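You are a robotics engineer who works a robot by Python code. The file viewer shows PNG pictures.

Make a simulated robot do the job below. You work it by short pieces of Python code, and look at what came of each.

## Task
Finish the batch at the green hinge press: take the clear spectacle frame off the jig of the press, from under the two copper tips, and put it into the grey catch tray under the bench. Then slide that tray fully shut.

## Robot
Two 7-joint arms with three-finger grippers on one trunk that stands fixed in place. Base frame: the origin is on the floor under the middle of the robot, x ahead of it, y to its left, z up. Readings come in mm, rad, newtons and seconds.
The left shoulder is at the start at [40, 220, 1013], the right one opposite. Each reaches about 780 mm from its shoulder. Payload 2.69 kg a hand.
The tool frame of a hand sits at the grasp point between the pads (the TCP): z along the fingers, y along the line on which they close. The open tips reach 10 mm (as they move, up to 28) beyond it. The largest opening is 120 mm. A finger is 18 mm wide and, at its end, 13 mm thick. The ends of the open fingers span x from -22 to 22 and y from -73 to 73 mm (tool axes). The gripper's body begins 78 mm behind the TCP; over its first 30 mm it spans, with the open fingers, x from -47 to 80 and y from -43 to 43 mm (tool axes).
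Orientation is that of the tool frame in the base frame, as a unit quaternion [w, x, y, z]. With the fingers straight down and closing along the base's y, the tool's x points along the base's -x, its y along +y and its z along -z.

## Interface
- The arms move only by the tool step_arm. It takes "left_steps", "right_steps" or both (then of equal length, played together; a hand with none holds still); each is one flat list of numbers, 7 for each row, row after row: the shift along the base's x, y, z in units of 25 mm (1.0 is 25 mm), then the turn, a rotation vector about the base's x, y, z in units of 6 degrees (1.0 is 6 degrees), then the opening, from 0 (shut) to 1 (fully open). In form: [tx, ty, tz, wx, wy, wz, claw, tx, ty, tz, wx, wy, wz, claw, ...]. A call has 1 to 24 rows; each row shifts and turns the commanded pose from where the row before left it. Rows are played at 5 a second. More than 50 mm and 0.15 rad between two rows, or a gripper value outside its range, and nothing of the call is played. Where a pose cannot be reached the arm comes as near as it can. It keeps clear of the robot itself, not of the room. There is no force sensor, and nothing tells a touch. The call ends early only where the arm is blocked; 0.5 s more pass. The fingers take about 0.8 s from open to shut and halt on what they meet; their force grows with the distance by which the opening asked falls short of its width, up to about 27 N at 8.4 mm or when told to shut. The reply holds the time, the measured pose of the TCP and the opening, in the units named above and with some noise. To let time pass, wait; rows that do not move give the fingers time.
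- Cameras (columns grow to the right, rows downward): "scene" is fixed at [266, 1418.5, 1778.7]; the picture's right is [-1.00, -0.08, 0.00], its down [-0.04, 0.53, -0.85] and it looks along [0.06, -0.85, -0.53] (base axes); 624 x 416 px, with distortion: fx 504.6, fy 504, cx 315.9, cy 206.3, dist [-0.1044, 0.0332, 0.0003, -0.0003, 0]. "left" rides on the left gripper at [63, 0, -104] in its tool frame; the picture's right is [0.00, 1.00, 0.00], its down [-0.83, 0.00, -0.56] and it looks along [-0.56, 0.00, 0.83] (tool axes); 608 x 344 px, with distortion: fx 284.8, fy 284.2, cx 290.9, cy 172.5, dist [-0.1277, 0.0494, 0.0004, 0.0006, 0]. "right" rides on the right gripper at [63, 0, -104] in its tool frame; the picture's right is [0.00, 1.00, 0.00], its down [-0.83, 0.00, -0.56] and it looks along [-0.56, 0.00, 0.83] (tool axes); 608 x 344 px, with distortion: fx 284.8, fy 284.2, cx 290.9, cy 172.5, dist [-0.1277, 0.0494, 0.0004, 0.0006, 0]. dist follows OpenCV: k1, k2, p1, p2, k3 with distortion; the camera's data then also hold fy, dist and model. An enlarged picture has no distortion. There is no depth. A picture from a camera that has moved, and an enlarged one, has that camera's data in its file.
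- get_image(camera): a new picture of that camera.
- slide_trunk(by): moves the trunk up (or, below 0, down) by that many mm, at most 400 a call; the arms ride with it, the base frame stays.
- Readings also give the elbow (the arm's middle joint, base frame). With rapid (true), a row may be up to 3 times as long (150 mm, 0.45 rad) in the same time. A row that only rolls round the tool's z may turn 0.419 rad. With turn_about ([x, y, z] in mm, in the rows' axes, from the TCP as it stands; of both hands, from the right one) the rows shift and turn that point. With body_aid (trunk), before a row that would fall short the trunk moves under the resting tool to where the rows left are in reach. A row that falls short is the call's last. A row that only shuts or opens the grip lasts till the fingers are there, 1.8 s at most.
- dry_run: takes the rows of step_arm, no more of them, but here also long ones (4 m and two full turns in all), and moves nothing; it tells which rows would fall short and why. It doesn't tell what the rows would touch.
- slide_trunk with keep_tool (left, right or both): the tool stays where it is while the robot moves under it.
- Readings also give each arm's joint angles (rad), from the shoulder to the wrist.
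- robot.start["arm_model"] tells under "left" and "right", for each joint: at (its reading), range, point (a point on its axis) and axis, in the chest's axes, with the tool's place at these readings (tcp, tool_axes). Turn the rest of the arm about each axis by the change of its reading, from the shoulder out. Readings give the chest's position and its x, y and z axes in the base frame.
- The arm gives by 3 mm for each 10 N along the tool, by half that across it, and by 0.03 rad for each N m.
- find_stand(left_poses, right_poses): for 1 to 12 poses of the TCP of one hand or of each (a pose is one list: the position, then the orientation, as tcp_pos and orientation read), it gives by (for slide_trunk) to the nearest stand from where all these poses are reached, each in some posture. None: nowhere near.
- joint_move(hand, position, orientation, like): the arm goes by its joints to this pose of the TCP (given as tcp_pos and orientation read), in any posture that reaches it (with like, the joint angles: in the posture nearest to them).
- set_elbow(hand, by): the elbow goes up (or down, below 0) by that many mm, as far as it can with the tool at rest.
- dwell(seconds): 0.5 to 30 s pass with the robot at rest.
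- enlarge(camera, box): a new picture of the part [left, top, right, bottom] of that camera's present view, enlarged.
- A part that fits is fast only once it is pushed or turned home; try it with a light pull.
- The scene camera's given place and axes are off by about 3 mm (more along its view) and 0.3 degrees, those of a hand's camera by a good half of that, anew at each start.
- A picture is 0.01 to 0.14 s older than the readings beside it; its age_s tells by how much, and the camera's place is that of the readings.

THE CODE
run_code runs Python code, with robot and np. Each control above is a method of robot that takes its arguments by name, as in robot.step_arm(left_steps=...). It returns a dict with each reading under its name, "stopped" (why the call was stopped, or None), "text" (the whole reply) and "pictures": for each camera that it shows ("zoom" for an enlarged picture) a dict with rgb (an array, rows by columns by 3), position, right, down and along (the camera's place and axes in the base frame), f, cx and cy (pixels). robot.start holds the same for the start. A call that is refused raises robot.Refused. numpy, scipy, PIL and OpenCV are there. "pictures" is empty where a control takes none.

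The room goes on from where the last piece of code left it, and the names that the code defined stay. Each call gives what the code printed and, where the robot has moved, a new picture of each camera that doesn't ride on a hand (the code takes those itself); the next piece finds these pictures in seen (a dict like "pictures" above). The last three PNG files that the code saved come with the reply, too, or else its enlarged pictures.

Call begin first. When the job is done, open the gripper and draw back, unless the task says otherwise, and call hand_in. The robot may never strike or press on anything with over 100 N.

Request:
begin()

```text
The code runs in /workdir/runs/start0.
clock: 0.0
left_tcp_pos: [313.6, 142.2, 1149.4]
left_orientation: [0.0, 0.0, 1.0, 0.0]
left_gripper_width: 120.0
left_joint angles: [2.96, 0.518, 1.415, 1.461, -0.696, -1.997, 1.072]
left_elbow: [185.3, 340.8, 1237.7]
right_tcp_pos: [383.7, -134.6, 1083.4]
right_orientation: [0.001, 0.0, 1.0, 0.0]
right_gripper_width: 119.9
right_joint angles: [2.96, 0.431, 1.072, 1.447, -0.693, -1.728, 0.848]
right_elbow: [195.3, -318.2, 1240.5]
trunk travel left (down, up): [-380.0, 58.0]
chest position: [21.8, 0.0, 1021.3]
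chest axes: [[0.932, -0.0002, -0.3625], [0.0002, 1.0, 0.0], [0.3625, -0.0001, 0.932]]
at 0 s; pictures: scene
```

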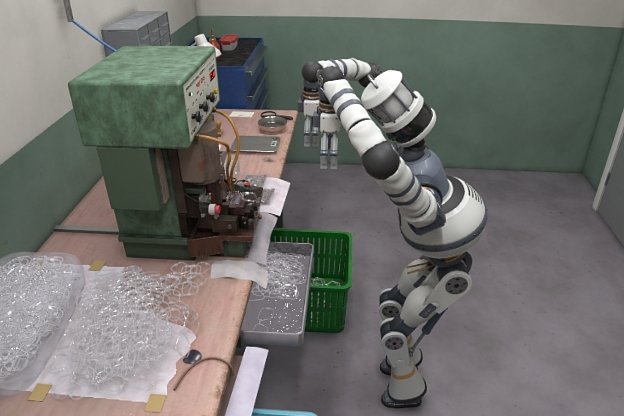

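```python
from PIL import Image
import json
def save(p,name,scale=1):
    im=Image.fromarray(np.asarray(p['rgb']).astype(np.uint8))
    if scale!=1: im=im.resize((int(im.width*scale),int(im.height*scale)),Image.LANCZOS)
    im.save(name)
print(robot.start.keys())
print(robot.start['arm_model'])
print(robot.start['text'])
for c in ['left','right']:
    r=robot.get_image(camera=c); p=r['pictures'][c]; save(p,c+'.png',1.5)
    print({k:v for k,v in p.items() if k!='rgb'})
r=robot.enlarge(camera='scene',box=[170,150,300,280]); save(r['pictures']['zoom'],'z.png')
print(r['text'])
print({k:v for k,v in r['pictures']['zoom'].items() if k!='rgb'})
```

```text
dict_keys(['stopped', 'text', 'clock', 'left_tcp_pos', 'left_orientation', 'left_gripper_width', 'left_joint angles', 'left_elbow', 'right_tcp_pos', 'right_orientation', 'right_gripper_width', 'right_joint angles', 'right_elbow', 'trunk travel left (down, up)', 'chest position', 'chest axes', 'pictures', 'arm_model'])
{'left': {'at': [2.96008, 0.51784, 1.41494, 1.46014, -0.69691, -1.99718, 1.07093], 'range': [[-1.15192, 2.96706], [-0.40143, 2.56563], [-2.56563, 2.56563], [0.03491, 2.51327], [-2.86234, 2.86234], [-2.00713, 2.00713], [-3.00197, 3.00197]], 'point': [[20.0, 154.2, 0.0], [20.0, 220.2, 0.0], [33.7, 263.5, 74.7], [72.5, 340.1, 261.7], [98.3, 288.0, 331.2], [145.2, 142.1, 430.7], [165.2, 142.0, 379.4]], 'axis': [[0.0, -1.0, 0.0], [-0.9836, 0.0, 0.1806], [-0.1569, -0.495, -0.8546], [0.9578, 0.1349, -0.254], [-0.2568, 0.7985, -0.5445], [-0.8175, -0.48, -0.3183], [-0.3631, 0.0007, 0.9317]], 'slides': [False, False, False, False, False, False, False], 'tcp': [225.3, 141.9, 225.3], 'tool_axes': [[-0.9317, -0.0008, -0.3631], [-0.0005, 1.0, -0.0009], [0.3631, -0.0007, -0.9317]]}, 'right': {'at': [2.96008, 0.43092, 1.07233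, 1.44723, -0.69324, -1.72718, 0.84788], 'range': [[-1.15192, 2.96706], [-0.40143, 2.56563], [-2.56563, 2.56563], [0.03491, 2.51327], [-2.86234, 2.86234], [-2.00713, 2.00713], [-3.00197, 3.00197]], 'point': [[20.0, -154.2, 0.0], [20.0, -220.2, 0.0], [34.3, -256.7, 78.1], [83.0, -319.3, 268.0], [133.3, -270.1, 325.0], [234.3, -134.8, 395.0], [254.2, -134.8, 343.7]], 'axis': [[0.0, -1.0, 0.0], [0.9836, 0.0, -0.1806], [0.1641, -0.4177, 0.8936], [-0.8278, 0.4344, 0.3551], [0.5527, 0.7404, 0.3825], [0.6985, -0.6619, 0.272], [0.3629, 0.0002, -0.9318]], 'slides': [False, False, False, False, False, False, False], 'tcp': [314.3, -134.7, 189.6], 'tool_axes': [[-0.9318, 0.0003, -0.3629], [0.0002, 1.0, 0.0003], [0.3629, 0.0002, -0.9318]]}}
clock: 0.0
left_tcp_pos: [313.6, 142.2, 1149.4]
left_orientation: [0.0, 0.0, 1.0, 0.0]
left_gripper_width: 120.0
left_joint angles: [2.96, 0.518, 1.415, 1.461, -0.696, -1.997, 1.072]
left_elbow: [185.3, 340.8, 1237.7]
right_tcp_pos: [383.7, -134.6, 1083.4]
right_orientation: [0.001, 0.0, 1.0, 0.0]
right_gripper_width: 119.9
right_joint angles: [2.96, 0.431, 1.072, 1.447, -0.693, -1.728, 0.848]
right_elbow: [195.3, -318.2, 1240.5]
trunk travel left (down, up): [-380.0, 58.0]
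chest position: [21.8, 0.0, 1021.3]
chest axes: [[0.932, -0.0002, -0.3625], [0.0002, 1.0, 0.0], [0.3625, -0.0001, 0.932]]
{'position': array([ 250.2,  142. , 1253.7]), 'right': array([ 0.0056,  1.    , -0.001 ]), 'down': array([ 0.8307, -0.0041,  0.5566]), 'along': array([ 0.5566, -0.0039, -0.8307]), 'f': 284.8, 'cx': 290.9, 'cy': 172.5, 'fy': 284.2, 'dist': array([-0.1277,  0.0494,  0.0004,  0.0006,  0.    ]), 'model': 'radial', 'age_s': 0.018}
{'position': array([ 319.2, -135. , 1187.8]), 'right': array([-0.0041,  1.    ,  0.0018]), 'down': array([0.8313, 0.0024, 0.5557]), 'along': array([ 0.5557,  0.0039, -0.8313]), 'f': 284.8, 'cx': 290.9, 'cy': 172.5, 'fy': 284.2, 'dist': array([-0.1277,  0.0494,  0.0004,  0.0006,  0.    ]), 'model': 'radial', 'age_s': 0.034}
3.15 times; it has an f, cx and cy of its own
{'position': array([ 266. , 1418.5, 1778.7]), 'right': array([-0.9971, -0.0756,  0.    ]), 'down': array([-0.0399,  0.5258, -0.8496]), 'along': array([ 0.0643, -0.8472, -0.5274]), 'f': 1588.7, 'cx': 569.1, 'cy': 179.1, 'age_s': 0.038}
at 0 s; pictures: left.png, right.png, z.png
```

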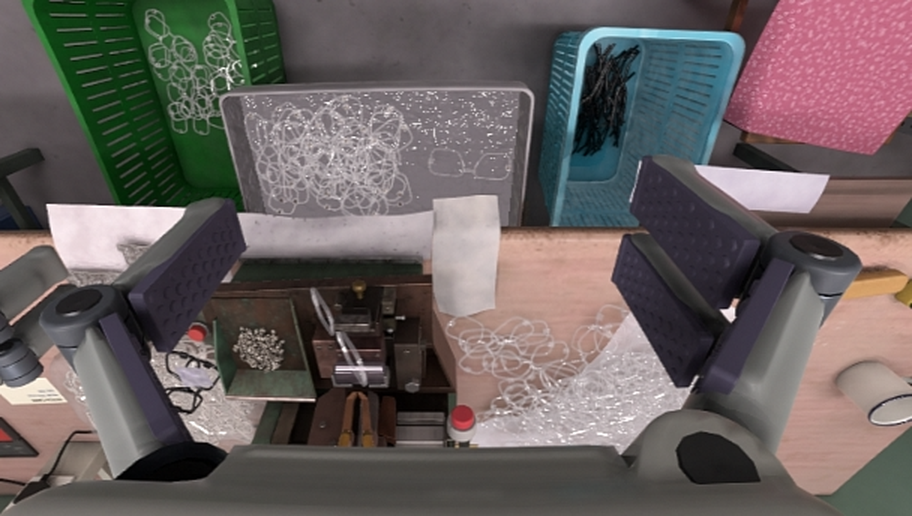

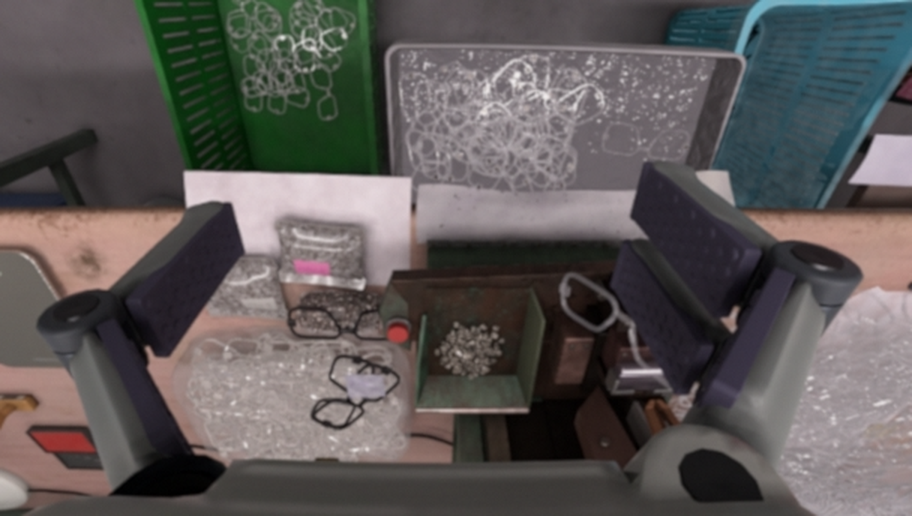

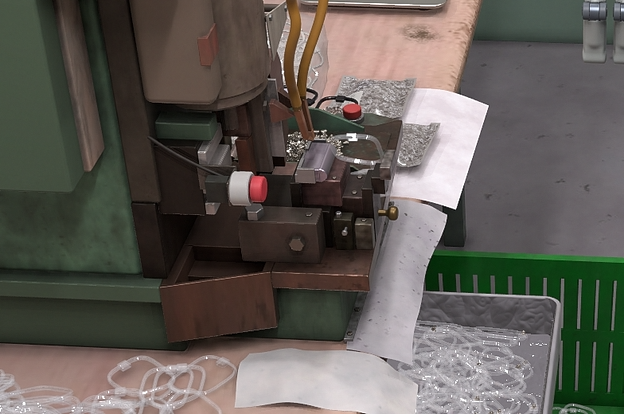

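```python
Z={}
def zoom(cam,box,name):
    r=robot.enlarge(camera=cam,box=box); p=r['pictures']['zoom']; Z[name]=p; save(p,name+'.png',1.5)
    print(name,p['rgb'].shape,{k:v for k,v in p.items() if k!='rgb'})
    return p
zoom('scene',[215,165,280,215],'s1')
zoom('left',[175,175,305,295],'l1')
zoom('right',[350,165,480,295],'r1')
```

```text
s1 (414, 624, 3) {'position': array([ 266. , 1418.5, 1778.7]), 'right': array([-0.9971, -0.0756,  0.    ]), 'down': array([-0.0399,  0.5258, -0.8496]), 'along': array([ 0.0643, -0.8472, -0.5274]), 'f': 4155.4, 'cx': 877.1, 'cy': 342.0, 'age_s': 0.038}
l1 (346, 608, 3) {'position': array([ 250.2,  142. , 1253.7]), 'right': array([ 0.0056,  1.    , -0.001 ]), 'down': array([ 0.8307, -0.0041,  0.5566]), 'along': array([ 0.5566, -0.0039, -0.8307]), 'f': 783.9, 'cx': 450.6, 'cy': -6.9, 'age_s': 0.018}
r1 (346, 608, 3) {'position': array([ 319.2, -135. , 1187.8]), 'right': array([-0.0041,  1.    ,  0.0018]), 'down': array([0.8313, 0.0024, 0.5557]), 'along': array([ 0.5557,  0.0039, -0.8313]), 'f': 707.4, 'cx': -20.7, 'cy': 19.6, 'age_s': 0.034}
at 0 s; pictures: s1.png, l1.png, r1.png
```

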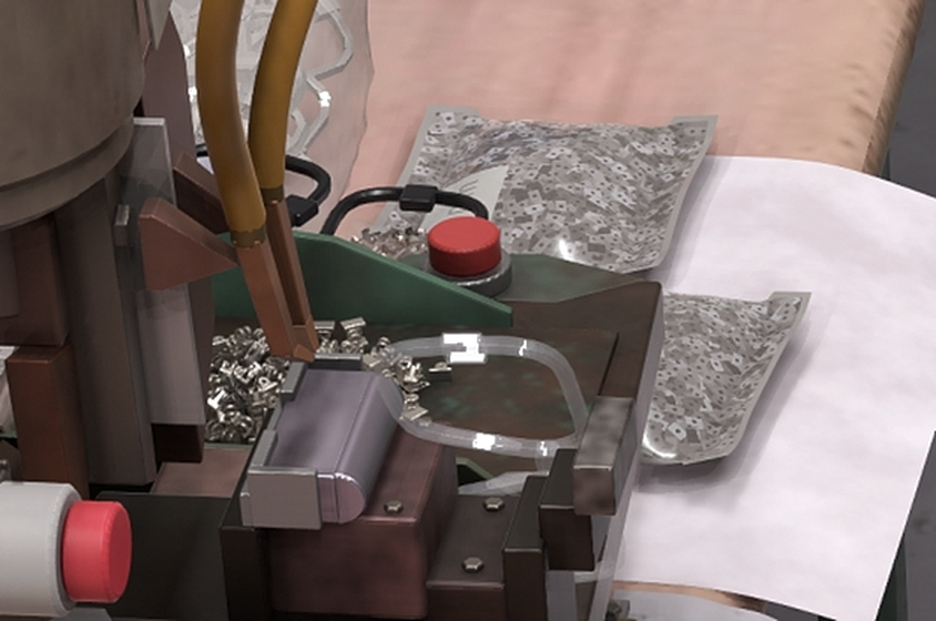

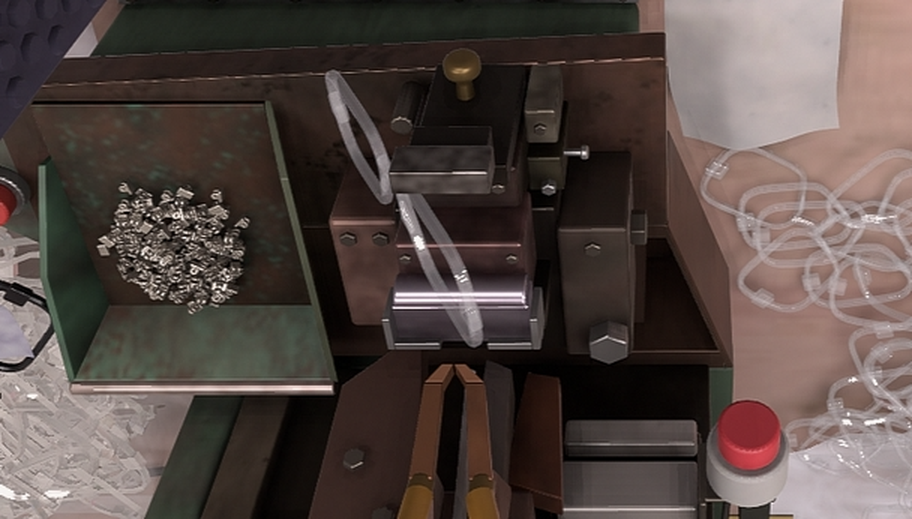

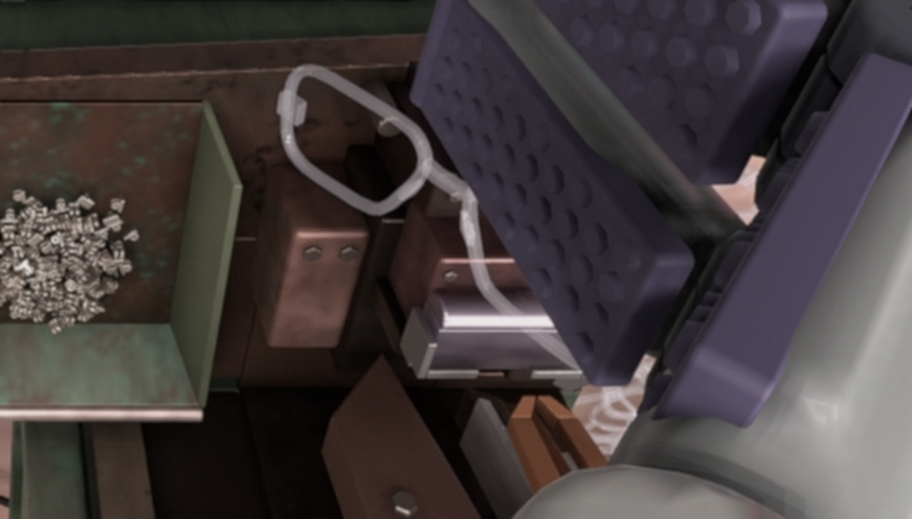

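```python
import cv2
from scipy.spatial.transform import Rotation as Rot
def ray(p,u,v,s=1.0):
    u=(u+0.5)/s-0.5; v=(v+0.5)/s-0.5
    f=p['f']; fy=p.get('fy',f)
    if p.get('dist') is not None:
        K=np.array([[f,0,p['cx']],[0,fy,p['cy']],[0,0,1.]])
        x,y=cv2.undistortPointsIter(np.array([[[u,v]]],float),K,np.array(p['dist'],float),None,None,(3,50,1e-9))[0,0]
    else: x,y=(u-p['cx'])/f,(v-p['cy'])/fy
    d=x*np.array(p['right'])+y*np.array(p['down'])+np.array(p['along'])
    return np.array(p['position'],float),d/np.linalg.norm(d)
def tri(*rays):
    A=np.zeros((3,3));b=np.zeros(3)
    for o,d in rays:
        M=np.eye(3)-np.outer(d,d);A+=M;b+=M@o
    X=np.linalg.solve(A,b)
    return X.round(1),[round(float(np.linalg.norm(np.cross(X-o,d))),1) for o,d in rays]
def atz(r,z):
    o,d=r; return (o+d*(z-o[2])/d[2]).round(1)
def proj(p,X,s=1.0):
    X=np.atleast_2d(X)-np.array(p['position']);R=np.array([p['right'],p['down'],p['along']]);c=X@R.T
    x=c[:,0]/c[:,2];y=c[:,1]/c[:,2]
    if p.get('dist') is not None:
        k1,k2,p1,p2,k3=p['dist'];r2=x*x+y*y;m=1+k1*r2+k2*r2**2+k3*r2**3
        x,y=x*m+2*p1*x*y+p2*(r2+2*x*x),y*m+p1*(r2+2*y*y)+2*p2*x*y
    return (np.stack([p['f']*x+p['cx'],p.get('fy',p['f'])*y+p['cy']],1)+0.5)*s-0.5
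S=1.5
print('near end',tri(ray(Z['l1'],333,75,S),ray(Z['r1'],300,70,S)))
print('bridge',tri(ray(Z['l1'],395,197,S),ray(Z['r1'],445,180,S)))
print('far end',tri(ray(Z['l1'],478,340,S),ray(Z['r1'],575,365,S)))
print('tips',tri(ray(Z['l1'],455,367,S),ray(Z['r1'],535,398,S),ray(Z['s1'],303,355,S)))
print('red btn',tri(ray(Z['l1'],750,425,S),ray(Z['s1'],115,555,S)))
print('knob',tri(ray(Z['l1'],462,67,S),ray(robot.start['pictures']['scene'],252,216.5)))
P={c:robot.get_image(camera=c)['pictures'][c] for c in ['left','right','scene']}
print('tray near -y',tri(ray(P['left'],224,92,S),ray(P['right'],390,47,S),ray(P['scene'],313,245)))
print('tray near +y',tri(ray(P['left'],531,85,S),ray(P['right'],742,57,S),ray(P['scene'],303,335)))
```

```text
near end (array([558.2,  -6.3, 857.9]), [0.1, 0.1])
bridge (array([567.5,  30.5, 916.3]), [4.3, 4.3])
far end (array([603.8,  65.5, 960.2]), [0.6, 0.6])
tips (array([625.7,  55.8, 960.5]), [4.0, 4.9, 7.7])
red btn (array([650.5, 167. , 969.7]), [4.5, 4.5])
knob (array([571. ,  43.8, 861. ]), [15.7, 15.7])
tray near -y (array([ 390.5, -191.9,  590.6]), [8.6, 3.1, 10.1])
tray near +y (array([387.9, 283.1, 584.9]), [6.0, 0.3, 5.6])
at 0 s; pictures: none, as the robot has not moved
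```

```python
zoom('scene',[225,180,265,207],'s2')
zoom('left',[200,185,260,262],'l2')
print(proj(Z['s2'],[[558.2,-6.3,857.9],[567.5,30.5,916.3],[603.8,65.5,960.2]],1.5))
zoom('scene',[60,20,330,280],'s3')
```

```text
s2 (414, 624, 3) {'position': array([ 266. , 1418.5, 1778.7]), 'right': array([-0.9971, -0.0756,  0.    ]), 'down': array([-0.0399,  0.5258, -0.8496]), 'along': array([ 0.0643, -0.8472, -0.5274]), 'f': 7518.2, 'cx': 1370.8, 'cy': 398.5, 'age_s': 0.038}
l2 (346, 608, 3) {'position': array([ 250.2,  142. , 1253.7]), 'right': array([ 0.0056,  1.    , -0.001 ]), 'down': array([ 0.8307, -0.0041,  0.5566]), 'along': array([ 0.5566, -0.0039, -0.8307]), 'f': 1240.8, 'cx': 574.5, 'cy': -54.9, 'age_s': 0.018}
[[846.44294897 739.61987698]
 [719.04795809 535.49990085]
 [403.03169298 390.11491972]]
s3 (414, 624, 3) {'position': array([ 266. , 1418.5, 1778.7]), 'right': array([-0.9971, -0.0756,  0.    ]), 'down': array([-0.0399,  0.5258, -0.8496]), 'along': array([ 0.0643, -0.8472, -0.5274]), 'f': 774.0, 'cx': 504.9, 'cy': 297.5, 'age_s': 0.038}
at 0 s; pictures: s2.png, l2.png, s3.png
```

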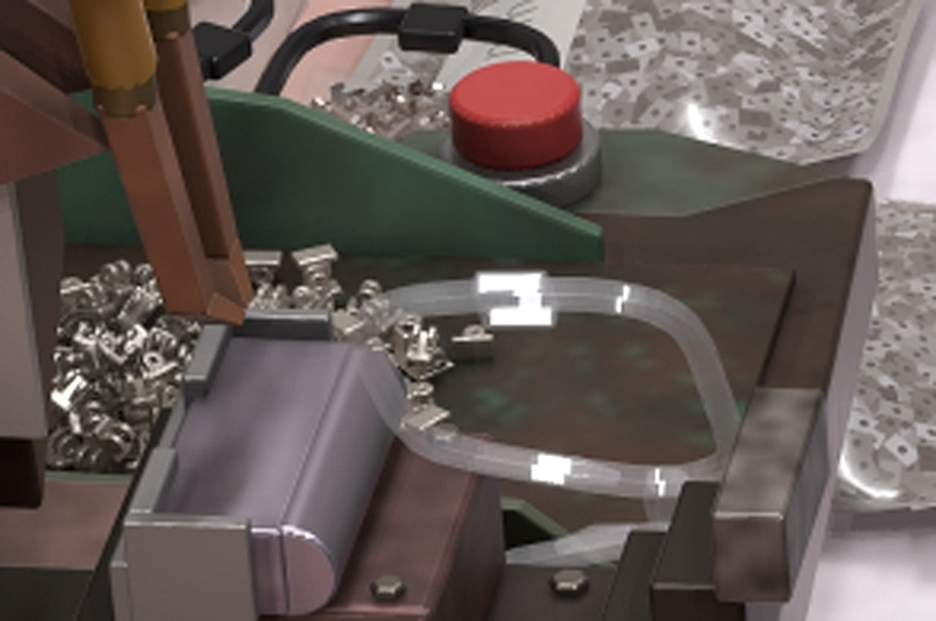

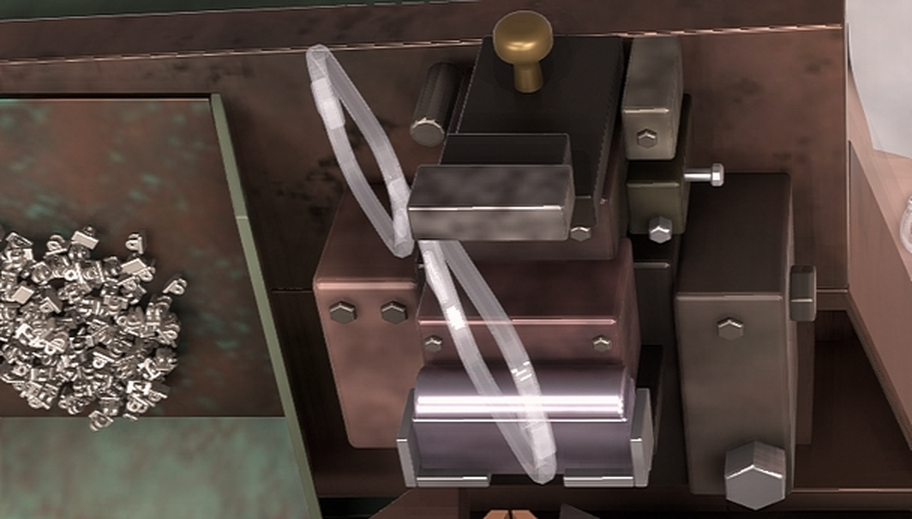

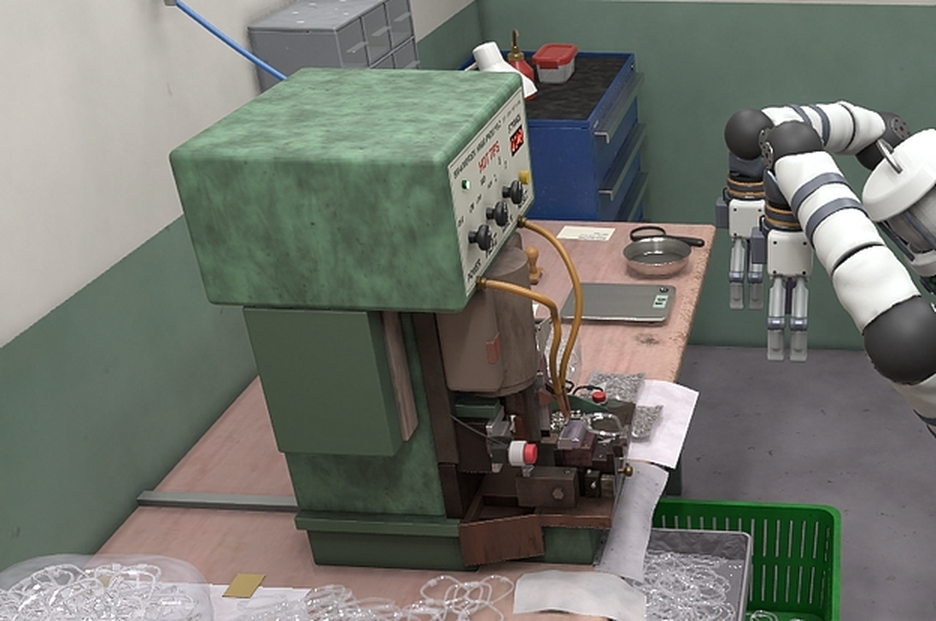

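```python
ST=dict(robot.start)
def upd(r):
    for k,v in r.items():
        if k not in('pictures',): ST[k]=v
    return r
def Rq(q): return Rot.from_quat([q[1],q[2],q[3],q[0]])
def qR(R):
    x,y,z,w=R.as_quat(); return [w,x,y,z]
def pose(h): return np.array(ST[h+'_tcp_pos'],float),Rq(ST[h+'_orientation'])
GR={'left':1.0,'right':1.0}
def rows_to(p0,R0,p1,R1,g,step=25,astep=0.12,n=None):
    d=np.array(p1,float)-p0; w=(R1*R0.inv()).as_rotvec()
    if n is None: n=max(1,int(np.ceil(max(np.linalg.norm(d)/step,np.linalg.norm(w)/astep))))
    return [list(d/n/25)+list(w/n/np.radians(6))+[g] for _ in range(n)]
def show(h):
    p,R=pose(h);M=R.as_matrix()
    print(h,p,'x',M[:,0].round(3),'y',M[:,1].round(3),'z',M[:,2].round(3),'w',ST[h+'_gripper_width'],'elb',ST[h+'_elbow'],'j',ST[h+'_joint angles'])
def play(h,rows,**kw):
    for i in range(0,len(rows),24):
        r=upd(robot.step_arm(**{h+'_steps':[float(x) for row in rows[i:i+24] for x in row]},**kw))
        if r['stopped']: print('STOPPED',r['stopped']); print(r['text']); break
    return r
def go(h,p1=None,R1=None,g=None,step=25,astep=0.12,**kw):
    p0,R0=pose(h)
    if p1 is None: p1=p0
    if R1 is None: R1=R0
    if g is None: g=GR[h]
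    GR[h]=g
    r=play(h,rows_to(p0,R0,p1,R1,g,step,astep),**kw); show(h); return r
def dry(h,way):
    p0,R0=pose(h); rows=[]
    for p1,R1 in way:
        rows+=rows_to(p0,R0,p1,R1,GR[h],step=100,astep=0.4); p0,R0=np.array(p1,float),R1
    r=robot.dry_run(**{h+'_steps':[float(x) for row in rows for x in row]}); print(r['text']); return r
def frameR(z,y):
    z=np.array(z,float);z/=np.linalg.norm(z);y=np.array(y,float);y-=z*(y@z);y/=np.linalg.norm(y)
    return Rot.from_matrix(np.stack([np.cross(y,z),y,z],1))
DOWN=frameR([0,0,-1],[0,1,0])
def shot(cam,name,s=1.5):
    p=robot.get_image(camera=cam)['pictures'][cam]; Z[name]=p; save(p,name+'.png',s); return p
def zoomat(cam,X,half,name):
    p=robot.get_image(camera=cam)['pictures'][cam]; u,v=proj(p,X)[0]
    H,W=p['rgb'].shape[:2]; hv=half*H/W
    u=min(max(u,half),W-half); v=min(max(v,hv),H-hv)
    r=robot.enlarge(camera=cam,box=[int(u-half),int(v-hv),int(u+half),int(v+hv)]); p=r['pictures']['zoom']; Z[name]=p; save(p,name+'.png',1.5); return p
dry('right',[([383,-250,1083],DOWN)])
dry('left',[([430,40,1060],DOWN)])
```

```text
every row is in reach
every row is in reach
at 0 s; pictures: scene
```

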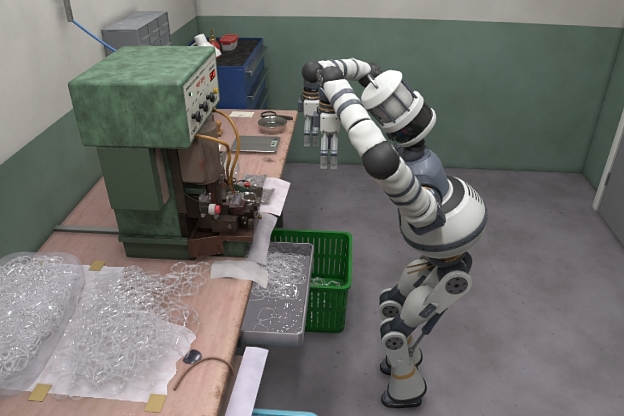

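```python
go('right',[360,-290,1083],DOWN)
go('left',[440,130,1020],DOWN)
shot('left','a0'); zoomat('left',[575,30,915],75,'a1')
go('left',[440,-60,1020],DOWN)
shot('left','b0'); zoomat('left',[575,30,915],75,'b1')
```

```text
right [ 357.  -287.4 1081.6] x [-1.     0.    -0.002] y [-0.     1.     0.002] z [ 0.002  0.002 -1.   ] w 119.9 elb [155.2, -425.2, 1186.0] j [2.981, 0.869, 1.133, 1.578, -0.923, -1.953, 0.691]
left [ 439.1  128.7 1019.7] x [-1.  0.  0.] y [0. 1. 0.] z [ 0.  0. -1.] w 120.0 elb [255.4, 318.8, 1187.6] j [2.644, 0.433, 1.264, 1.377, -0.955, -1.714, 0.888]
left [ 438.9  -58.4 1019. ] x [-1.    -0.002 -0.   ] y [-0.002  1.     0.002] z [-0.     0.002 -1.   ] w 120.0 elb [272.7, 139.7, 1175.1] j [2.585, -0.18, 1.3, 0.798, -0.86, -1.758, 0.958]
at 6 s; pictures: scene, a1.png, b0.png, b1.png
```

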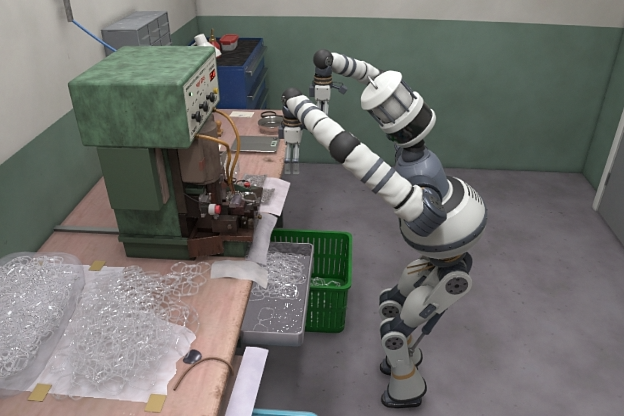

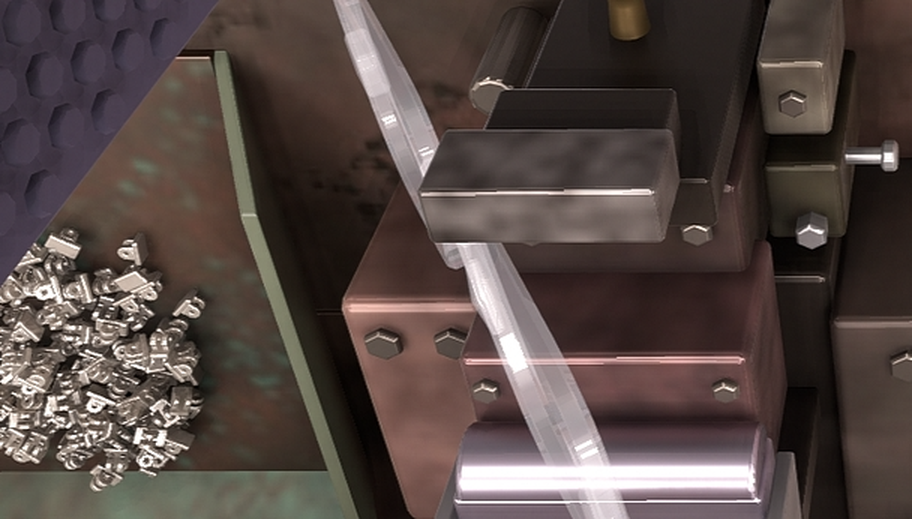

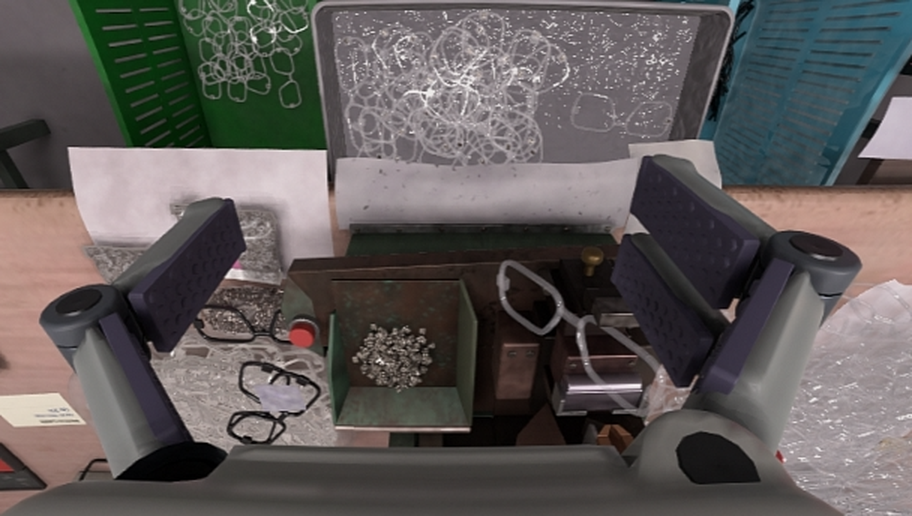

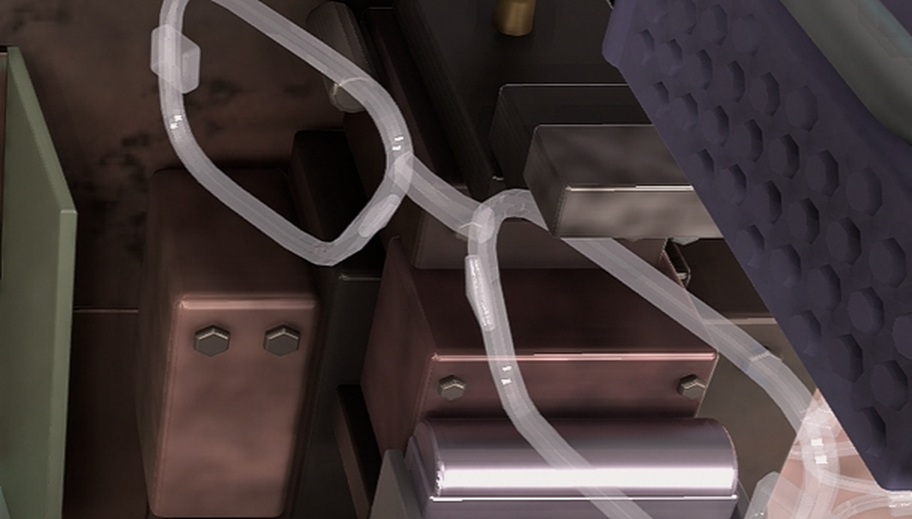

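```python
go('left',[440,-10,1020],DOWN)
shot('left','c0'); zoomat('left',[575,30,915],95,'c1')
go('left',[440,50,1020],DOWN)
shot('left','d0'); zoomat('left',[575,30,915],95,'d1')
Image.open('c1.png').save('c1.png'); Image.open('d1.png').save('d1.png')
```

```text
left [ 442.1  -11.9 1020.5] x [-1.    -0.    -0.004] y [ 0.     1.    -0.006] z [ 0.004 -0.006 -1.   ] w 120.0 elb [275.4, 197.4, 1183.9] j [2.595, 0.009, 1.314, 1.023, -0.894, -1.714, 0.979]
left [ 437.7   50.  1018.8] x [-1.    -0.     0.002] y [0.    1.    0.004] z [-0.002  0.004 -1.   ] w 120.0 elb [271.8, 252.5, 1190.1] j [2.62, 0.215, 1.302, 1.236, -0.916, -1.702, 0.972]
at 8 s; pictures: scene, d0.png, c1.png, d1.png
```

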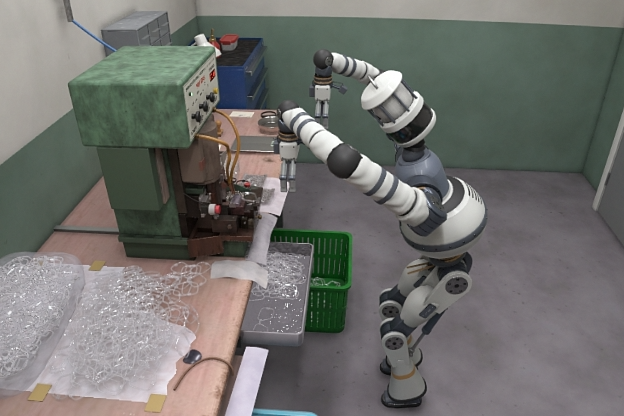

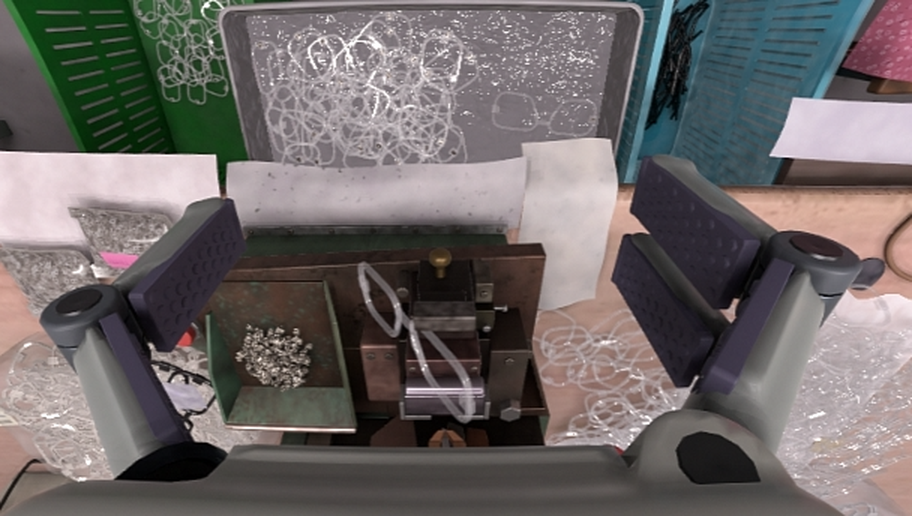

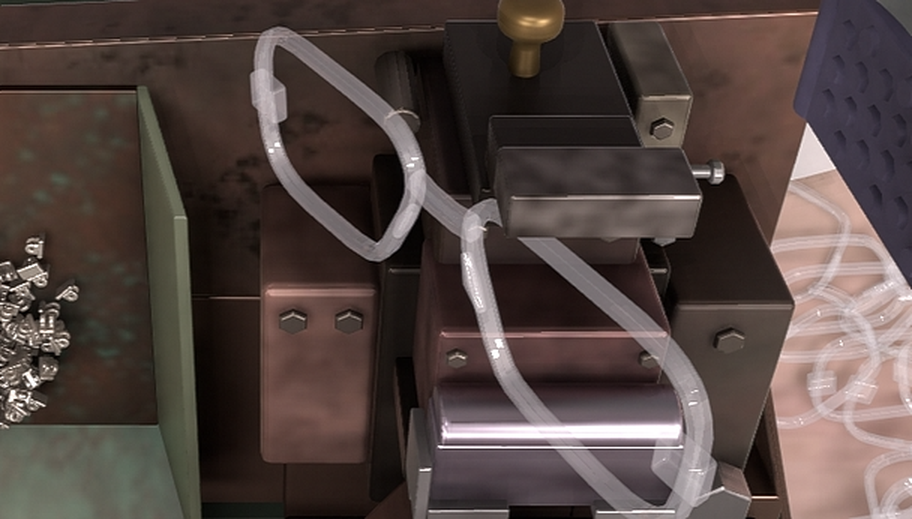

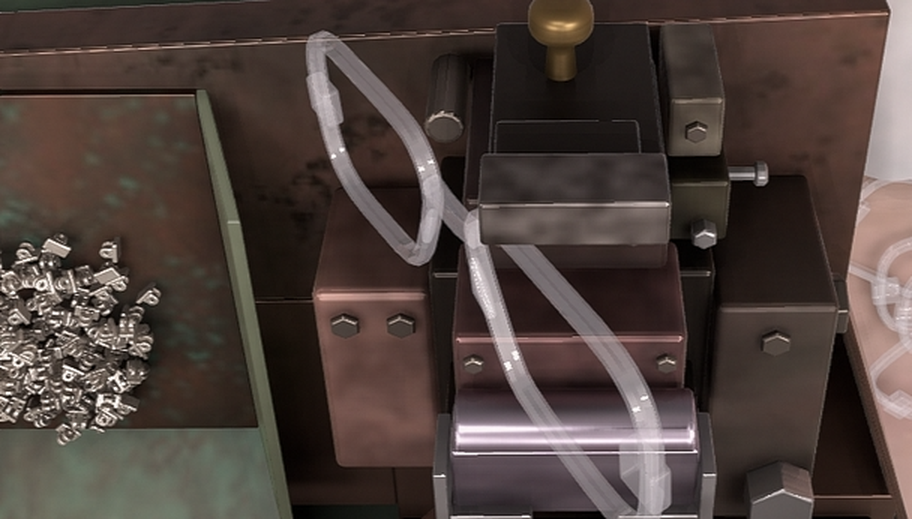

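```python
def T(name,**v):
    X,e=tri(*[ray(Z[k],*uv,1.5) for k,uv in v.items()]); print(name,X,e); return X
F={}
F['nh']=T('near hinge',a1=(362,52),b1=(175,58),c1=(268,95),d1=(323,95))
F['nc']=T('near top corner',c1=(275,37),d1=(321,40),l2=(318,52))
F['nb']=T('near bottom inner',b1=(325,255),c1=(378,252),d1=(418,257),a1=(455,260))
F['b1']=T('bridge n',b1=(403,172),c1=(416,187),d1=(433,193))
F['b2']=T('bridge f',b1=(482,222),c1=(476,225),d1=(472,230))
F['fh']=T('far hinge',c1=(680,465),d1=(645,480),l2=(541,440))
F['fb']=T('far bottom',b1=(520,410),c1=(510,385),d1=(522,388))
T('clamp top near -y',a1=(421,192),b1=(566,187),c1=(511,197),d1=(480,204))
T('clamp top near +y',a1=(654,192),c1=(700,197),d1=(669,204))
T('clamp top far -y',a1=(432,241),b1=(560,236),c1=(507,236),d1=(481,244))
T('clamp low near -y',a1=(446,130),b1=(537,126),c1=(499,148),d1=(483,155))
T('pin top',a1=(489,94),b1=(347,93),c1=(402,119),d1=(444,125))
T('bolt1',a1=(383,343),b1=(211,341),c1=(292,321),d1=(344,326))
T('bolt2',a1=(486,391),b1=(451,387),c1=(456,359),d1=(473,364))
T('bolt3',a1=(725,391),b1=(690,386),c1=(648,358),d1=(666,363))
T('knob',c1=(531,14),d1=(561,16),l2=(523,40))
T('green wall peak',a1=(250,215),b1=(69,211),c1=(181,217),d1=(234,222))
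T('green wall front',a1=(221,52),c1=(143,88),d1=(201,92))
T('bar -y',a1=(456,500),b1=(432,496),c1=(441,445),d1=(454,452))
T('bar +y',a1=(762,500),b1=(736,496),c1=(683,445),d1=(696,452))
pts=np.array(list(F.values())); c=pts.mean(0); u,s,vt=np.linalg.svd(pts-c); print(c,vt,s)
print(proj(Z['s2'],pts,1.5))
```

```text
near hinge [573.3  -8.6 859.2] [1.0, 0.8, 0.5, 0.2]
near top corner [557.   -6.7 858.7] [0.5, 0.7, 0.7]
near bottom inner [593.6  17.  895.8] [0.5, 0.9, 0.2, 0.6]
bridge n [562.3  23.2 908.5] [0.3, 0.3, 0.5]
bridge f [559.9  32.8 923.3] [0.6, 1.1, 0.5]
far hinge [581.5  66.8 967.9] [2.0, 1.1, 1.9]
far bottom [594.5  42.3 934.1] [1.0, 0.6, 0.5]
clamp top near -y [537.6  35.6 940.5] [0.2, 0.2, 0.3, 0.3]
clamp top near +y [537.6  70.4 940.7] [0.1, 0.4, 0.3]
clamp top far -y [546.1  35.7 941.9] [0.3, 0.3, 0.4, 0.5]
clamp low near -y [537.1  35.5 926.8] [0.0, 0.1, 0.3, 0.4]
pin top [569.8  22.7 875.6] [0.5, 1.1, 1.4, 0.5]
bolt1 [617.5  -2.6 894.9] [0.3, 0.2, 0.6, 0.2]
bolt2 [593.7  31.7 928.7] [0.3, 0.2, 0.4, 0.2]
bolt3 [594.   73.3 928.3] [0.5, 0.2, 0.5, 0.2]
knob [542.2  51.9 871.8] [0.7, 0.9, 1.3]
green wall peak [597.9 -30.4 878.5] [0.5, 0.3, 0.7, 0.2]
green wall front [575.4 -40.1 854.4] [0.1, 0.5, 0.4]
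bar -y [606.8  27.7 941.2] [0.5, 0.4, 0.8, 0.2]
bar +y [607.8  79.9 940.6] [0.6, 0.1, 0.7, 0.7]
[574.58571429  23.82857143 906.78571429] [[ 0.13596692  0.55395132  0.82137137]
 [ 0.99025815 -0.05085993 -0.12962277]
 [-0.03002981  0.83099411 -0.55547008]] [118.22804695  35.34477083   3.03109183]
[[750.08689093 720.24447073]
 [854.4136782  734.0838035 ]
 [569.7255902  598.88854557]
 [766.04613668 556.22750298]
 [764.85148942 504.84687036]
 [552.89384846 354.08133524]
 [512.44981661 465.77291434]]
at 8 s; pictures: none, as the robot has not moved
```

```python
R30=Rot.from_euler('y',-30,degrees=True)*DOWN
print(R30.as_matrix())
go('left',[450,110,1030],R30,g=0.22)
upd(robot.dwell(seconds=0.6)); show('left')
shot('left','e0')
zoomat('scene',pose('left')[0]+[-20,0,30],45,'e1')
go('left',[450,0,1030],R30)
shot('left','f0')
```

```text
[[-0.8660254  0.         0.5      ]
 [ 0.         1.         0.       ]
 [-0.5        0.        -0.8660254]]
left [ 451.4  110.4 1031.2] x [-0.865  0.004 -0.502] y [0.003 1.    0.003] z [ 0.502  0.001 -0.865] w 26.3 elb [223.4, 355.6, 1195.0] j [2.742, 0.569, 1.332, 1.854, -1.374, -1.424, 1.239]
left [ 451.1  110.3 1031.1] x [-0.867  0.003 -0.499] y [0.001 1.    0.004] z [ 0.499  0.003 -0.867] w 26.3 elb [229.3, 353.5, 1196.7] j [2.742, 0.567, 1.332, 1.85, -1.37, -1.428, 1.237]
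left [ 450.5    0.  1029.4] x [-0.868 -0.002 -0.497] y [-0.002  1.    -0.001] z [ 0.497  0.001 -0.868] w 26.3 elb [252.3, 251.7, 1214.2] j [2.716, 0.213, 1.368, 1.62, -1.328, -1.415, 1.363]
at 11 s; pictures: scene, e0.png, e1.png, f0.png
```

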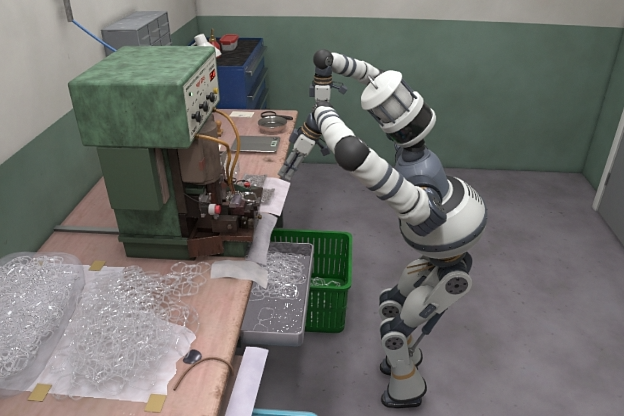

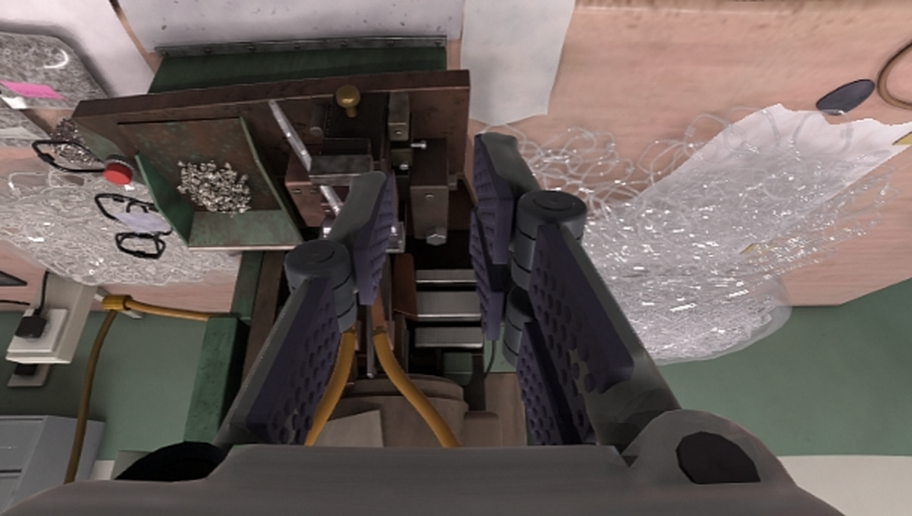

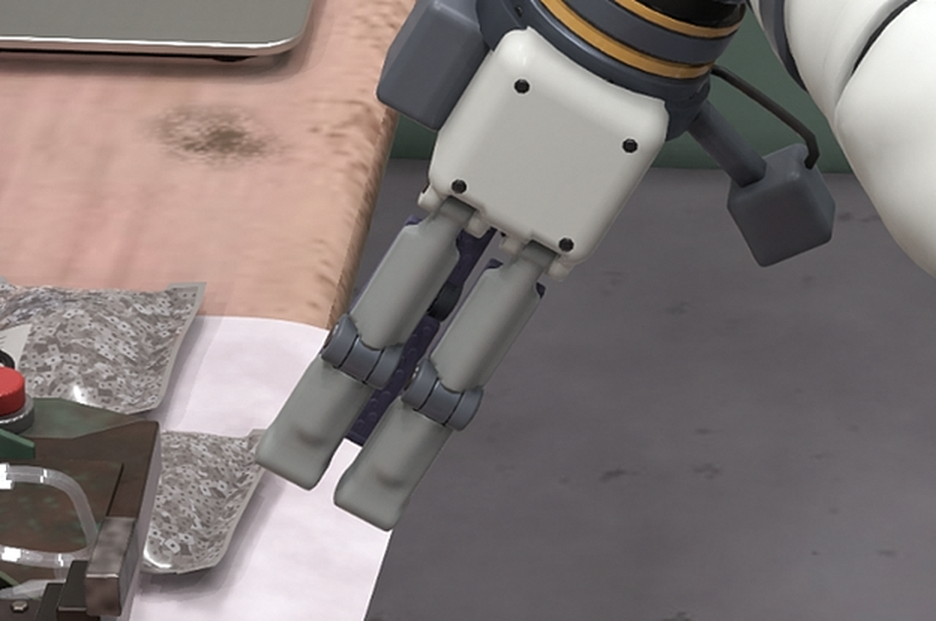

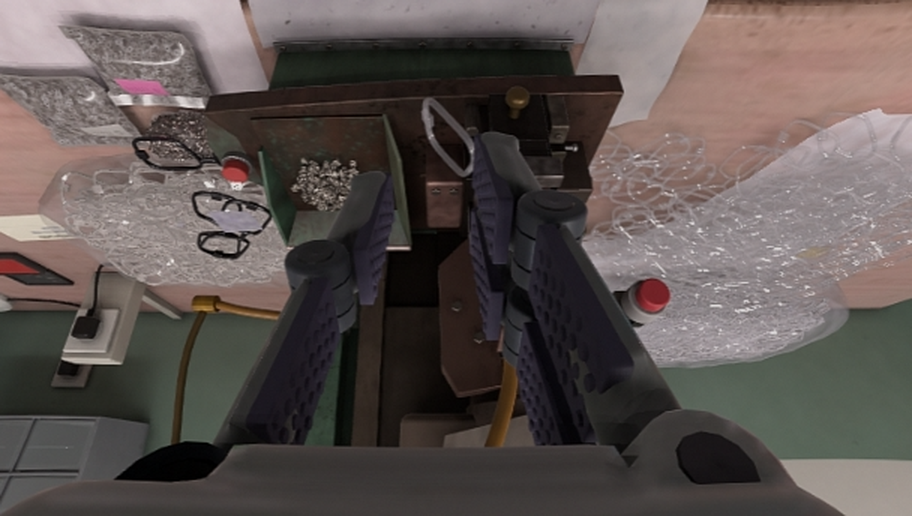

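```python
def toolray(p,h,u,v,s=1.5):
    o,d=ray(p,u,v,s); P0,R=pose(h); return R.inv().apply(o-P0),R.inv().apply(d)
def hit(r,ax,val):
    o,d=r; return (o+d*(val-o[ax])/d[ax]).round(1)
for uv,xv,yv in [((389,176),9,-13.1),((476,137),22,13.1),((359,303),9,-13.1),((494,262),22,13.1)]:
    r=toolray(Z['f0'],'left',*uv); print(hit(r,0,xv),hit(r,1,yv))
go('left',[450,20,1030],R30,g=1.0); upd(robot.dwell(seconds=0.6))
shot('left','g0'); zoomat('left',[600,50,960],105,'g1')
go('left',[450,100,1030],R30)
shot('left','h0'); zoomat('left',[600,50,960],105,'h1')
Image.open('g1.png').save('g1.png');Image.open('h0.png').save('h0.png'); Image.open('h1.png').save('h1.png')
```

```text
[  9.  -15.5  24.5] [ 17.3 -13.1   4.8]
[22.  12.  23.8] [18.1 13.1 36.1]
[  9.  -15.4 -39.4] [ 16.9 -13.1 -49. ]
[ 22.    9.8 -44.3] [  7.7  13.1 -23.2]
left [ 449.6   19.  1030.3] x [-0.866 -0.002 -0.5  ] y [ 0.002  1.    -0.006] z [ 0.5   -0.006 -0.866] w 119.4 elb [247.6, 278.0, 1208.8] j [2.716, 0.288, 1.374, 1.682, -1.346, -1.419, 1.354]
left [ 449.7  101.  1028.7] x [-0.865  0.004 -0.502] y [0.003 1.    0.003] z [ 0.502  0.001 -0.865] w 119.4 elb [231.2, 347.0, 1196.6] j [2.735, 0.546, 1.337, 1.854, -1.375, -1.419, 1.262]
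at 14 s; pictures: scene, g1.png, h0.png, h1.png
```

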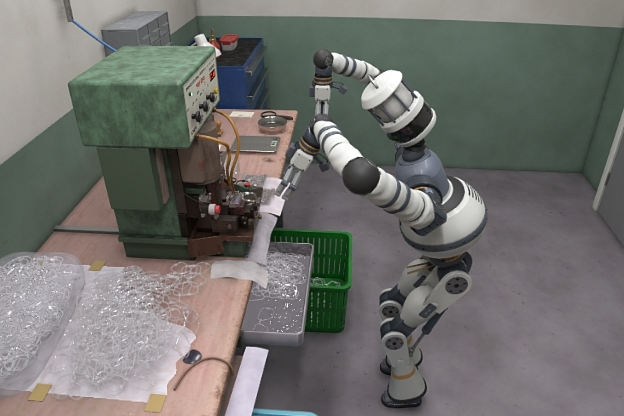

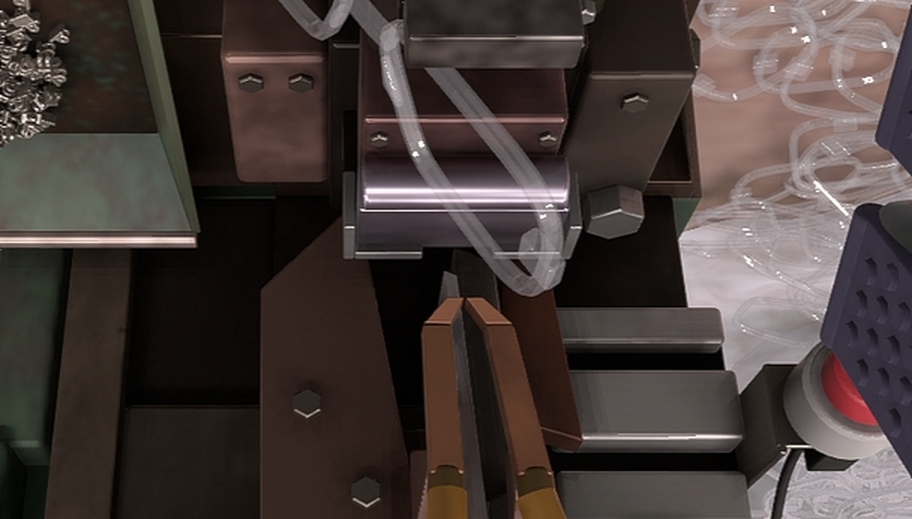

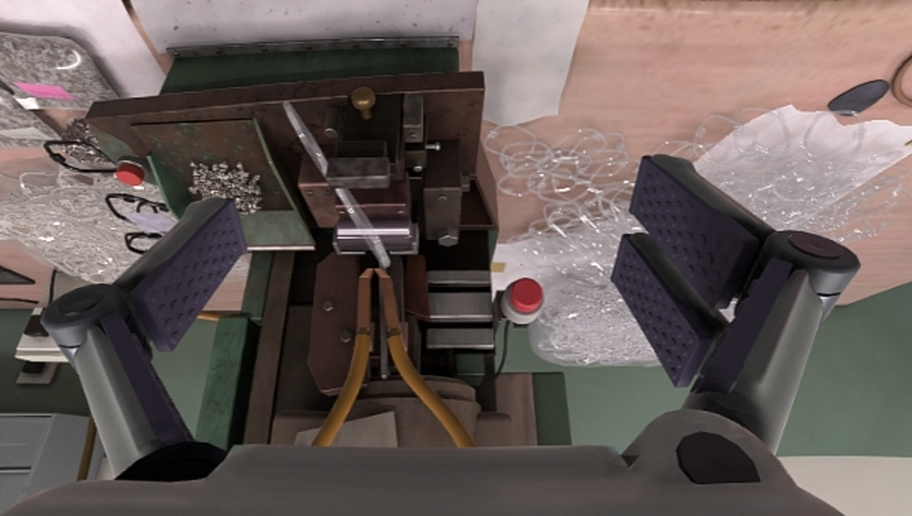

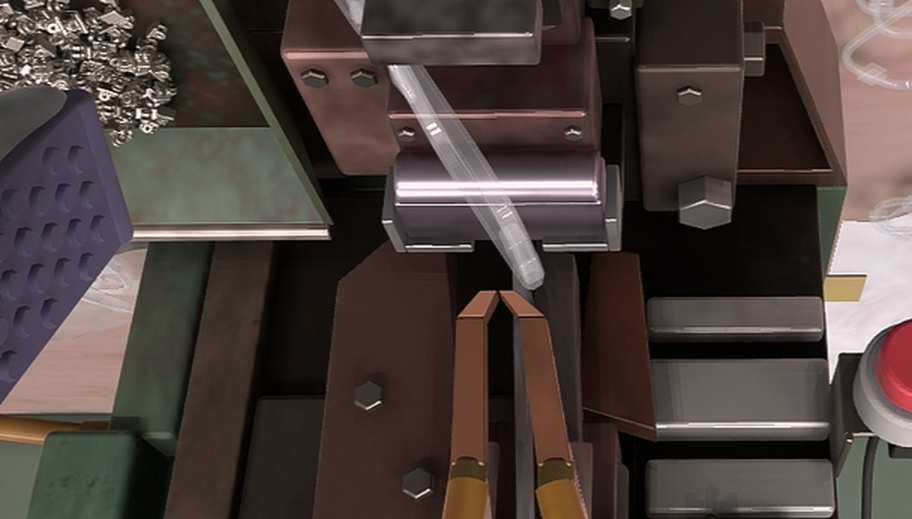

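```python
T('tips',g1=(465,299),h1=(499,291))
T('tip top L',g1=(445,472),h1=(467,466))
T('tip top R',g1=(535,474),h1=(554,466))
T('far end',g1=(535,288),h1=(532,283),s2=(375,320))
T('far hinge',g1=(540,245),h1=(520,250))
T('bolt2',g1=(379,138),h1=(406,133))
T('bolt3',g1=(547,138),h1=(573,133))
T('bigbolt',g1=(614,212),h1=(705,203))
T('blockbolt',g1=(635,101),h1=(690,96))
for k,uv in [('h0',(463,440)),('h0',(322,440))]:
    print([hit(ray(Z[k],*uv,1.5),0,x) for x in (600,620,640,660)])
for uv in [(556,310),(578,300),(553,380),(485,284),(525,222)]:
    print(uv,[hit(ray(Z['s3'],*uv,1.5),1,y) for y in (0,50,100,150)])
e1=np.array([0.136,0.554,0.821]); n=np.array([-0.03,0.831,-0.555]); e2=np.cross(e1,n); e2*=np.sign(e2[0]); c0=np.array([574.6,23.8,906.8])
def rect(p,c,ea,eb,ra,rb,k=5):
    a=np.arange(ra[0],ra[1],1/k); b=np.arange(rb[0],rb[1],1/k); A,B=np.meshgrid(a,b)
    X=c+A.reshape(-1,1)*ea+B.reshape(-1,1)*eb; uv=proj(p,X).astype(np.float32)
    im=cv2.remap(np.asarray(p['rgb']).astype(np.uint8),uv[:,0].reshape(A.shape),uv[:,1].reshape(A.shape),cv2.INTER_CUBIC)
    for x in range(int(np.ceil(ra[0]/20))*20,int(ra[1]),20):
        cv2.line(im,(int((x-ra[0])*k),0),(int((x-ra[0])*k),im.shape[0]),(255,255,0),1); cv2.putText(im,str(x),(int((x-ra[0])*k)+2,12),0,0.4,(255,255,0))
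    for y in range(int(np.ceil(rb[0]/20))*20,int(rb[1]),20):
        cv2.line(im,(0,int((y-rb[0])*k)),(im.shape[1],int((y-rb[0])*k)),(255,255,0),1); cv2.putText(im,str(y),(2,int((y-rb[0])*k)-2),0,0.4,(255,255,0))
    return im
Image.fromarray(np.vstack([rect(Z[k],c0,e1,e2,(-80,100),(-35,35)) for k in ['b0','c1','s2']])).save('rect.png')
```

```text
tips [617.5  54.6 960.2] [0.9, 0.9]
tip top L [ 624.8   48.3 1003.5] [0.6, 0.6]
tip top R [ 623.2   69.8 1004.3] [0.7, 0.7]
far end [604.4  66.4 966.7] [3.9, 3.4, 5.4]
far hinge [573.2  65.9 969.6] [0.4, 0.4]
bolt2 [594.5  32.6 927.1] [0.8, 0.8]
bolt3 [594.8  74.3 927.1] [0.6, 0.6]
bigbolt [668.9 108.7 906.4] [0.7, 0.7]
blockbolt [616.4 103.9 901.5] [0.4, 0.4]
[array([ 600. ,  113.4, 1074.9]), array([ 620. ,  114.4, 1074. ]), array([ 640. ,  115.3, 1073.1]), array([ 660. ,  116.3, 1072.2])]
[array([ 600. ,   33. , 1075.3]), array([ 620. ,   27.7, 1074.4]), array([ 640. ,   22.4, 1073.6]), array([ 660. ,   17.1, 1072.7])]
(556, 310) [array([ 649.4,   -0. , 1101.8]), array([ 635.9,   50. , 1125.7]), array([ 622.3,  100. , 1149.5]), array([ 608.8,  150. , 1173.4])]
(578, 300) [array([ 617.7,    0. , 1117.8]), array([ 605.3,   50. , 1141.1]), array([ 592.9,  100. , 1164.4]), array([ 580.5,  150. , 1187.7])]
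(553, 380) [array([663.8,   0. , 992.7]), array([ 649.8,   50. , 1020.4]), array([ 635.8,  100. , 1048.1]), array([ 621.7,  150. , 1075.8])]
(485, 284) [array([ 743.5,    0. , 1137.1]), array([ 726.7,   50. , 1159.7]), array([ 709.9,  100. , 1182.3]), array([ 693. ,  150. , 1204.9])]
(525, 222) [array([ 678.9,    0. , 1227.1]), array([ 664.3,   50. , 1246.5]), array([ 649.8,  100. , 1266. ]), array([ 635.2,  150. , 1285.4])]
at 14 s; pictures: rect.png
```

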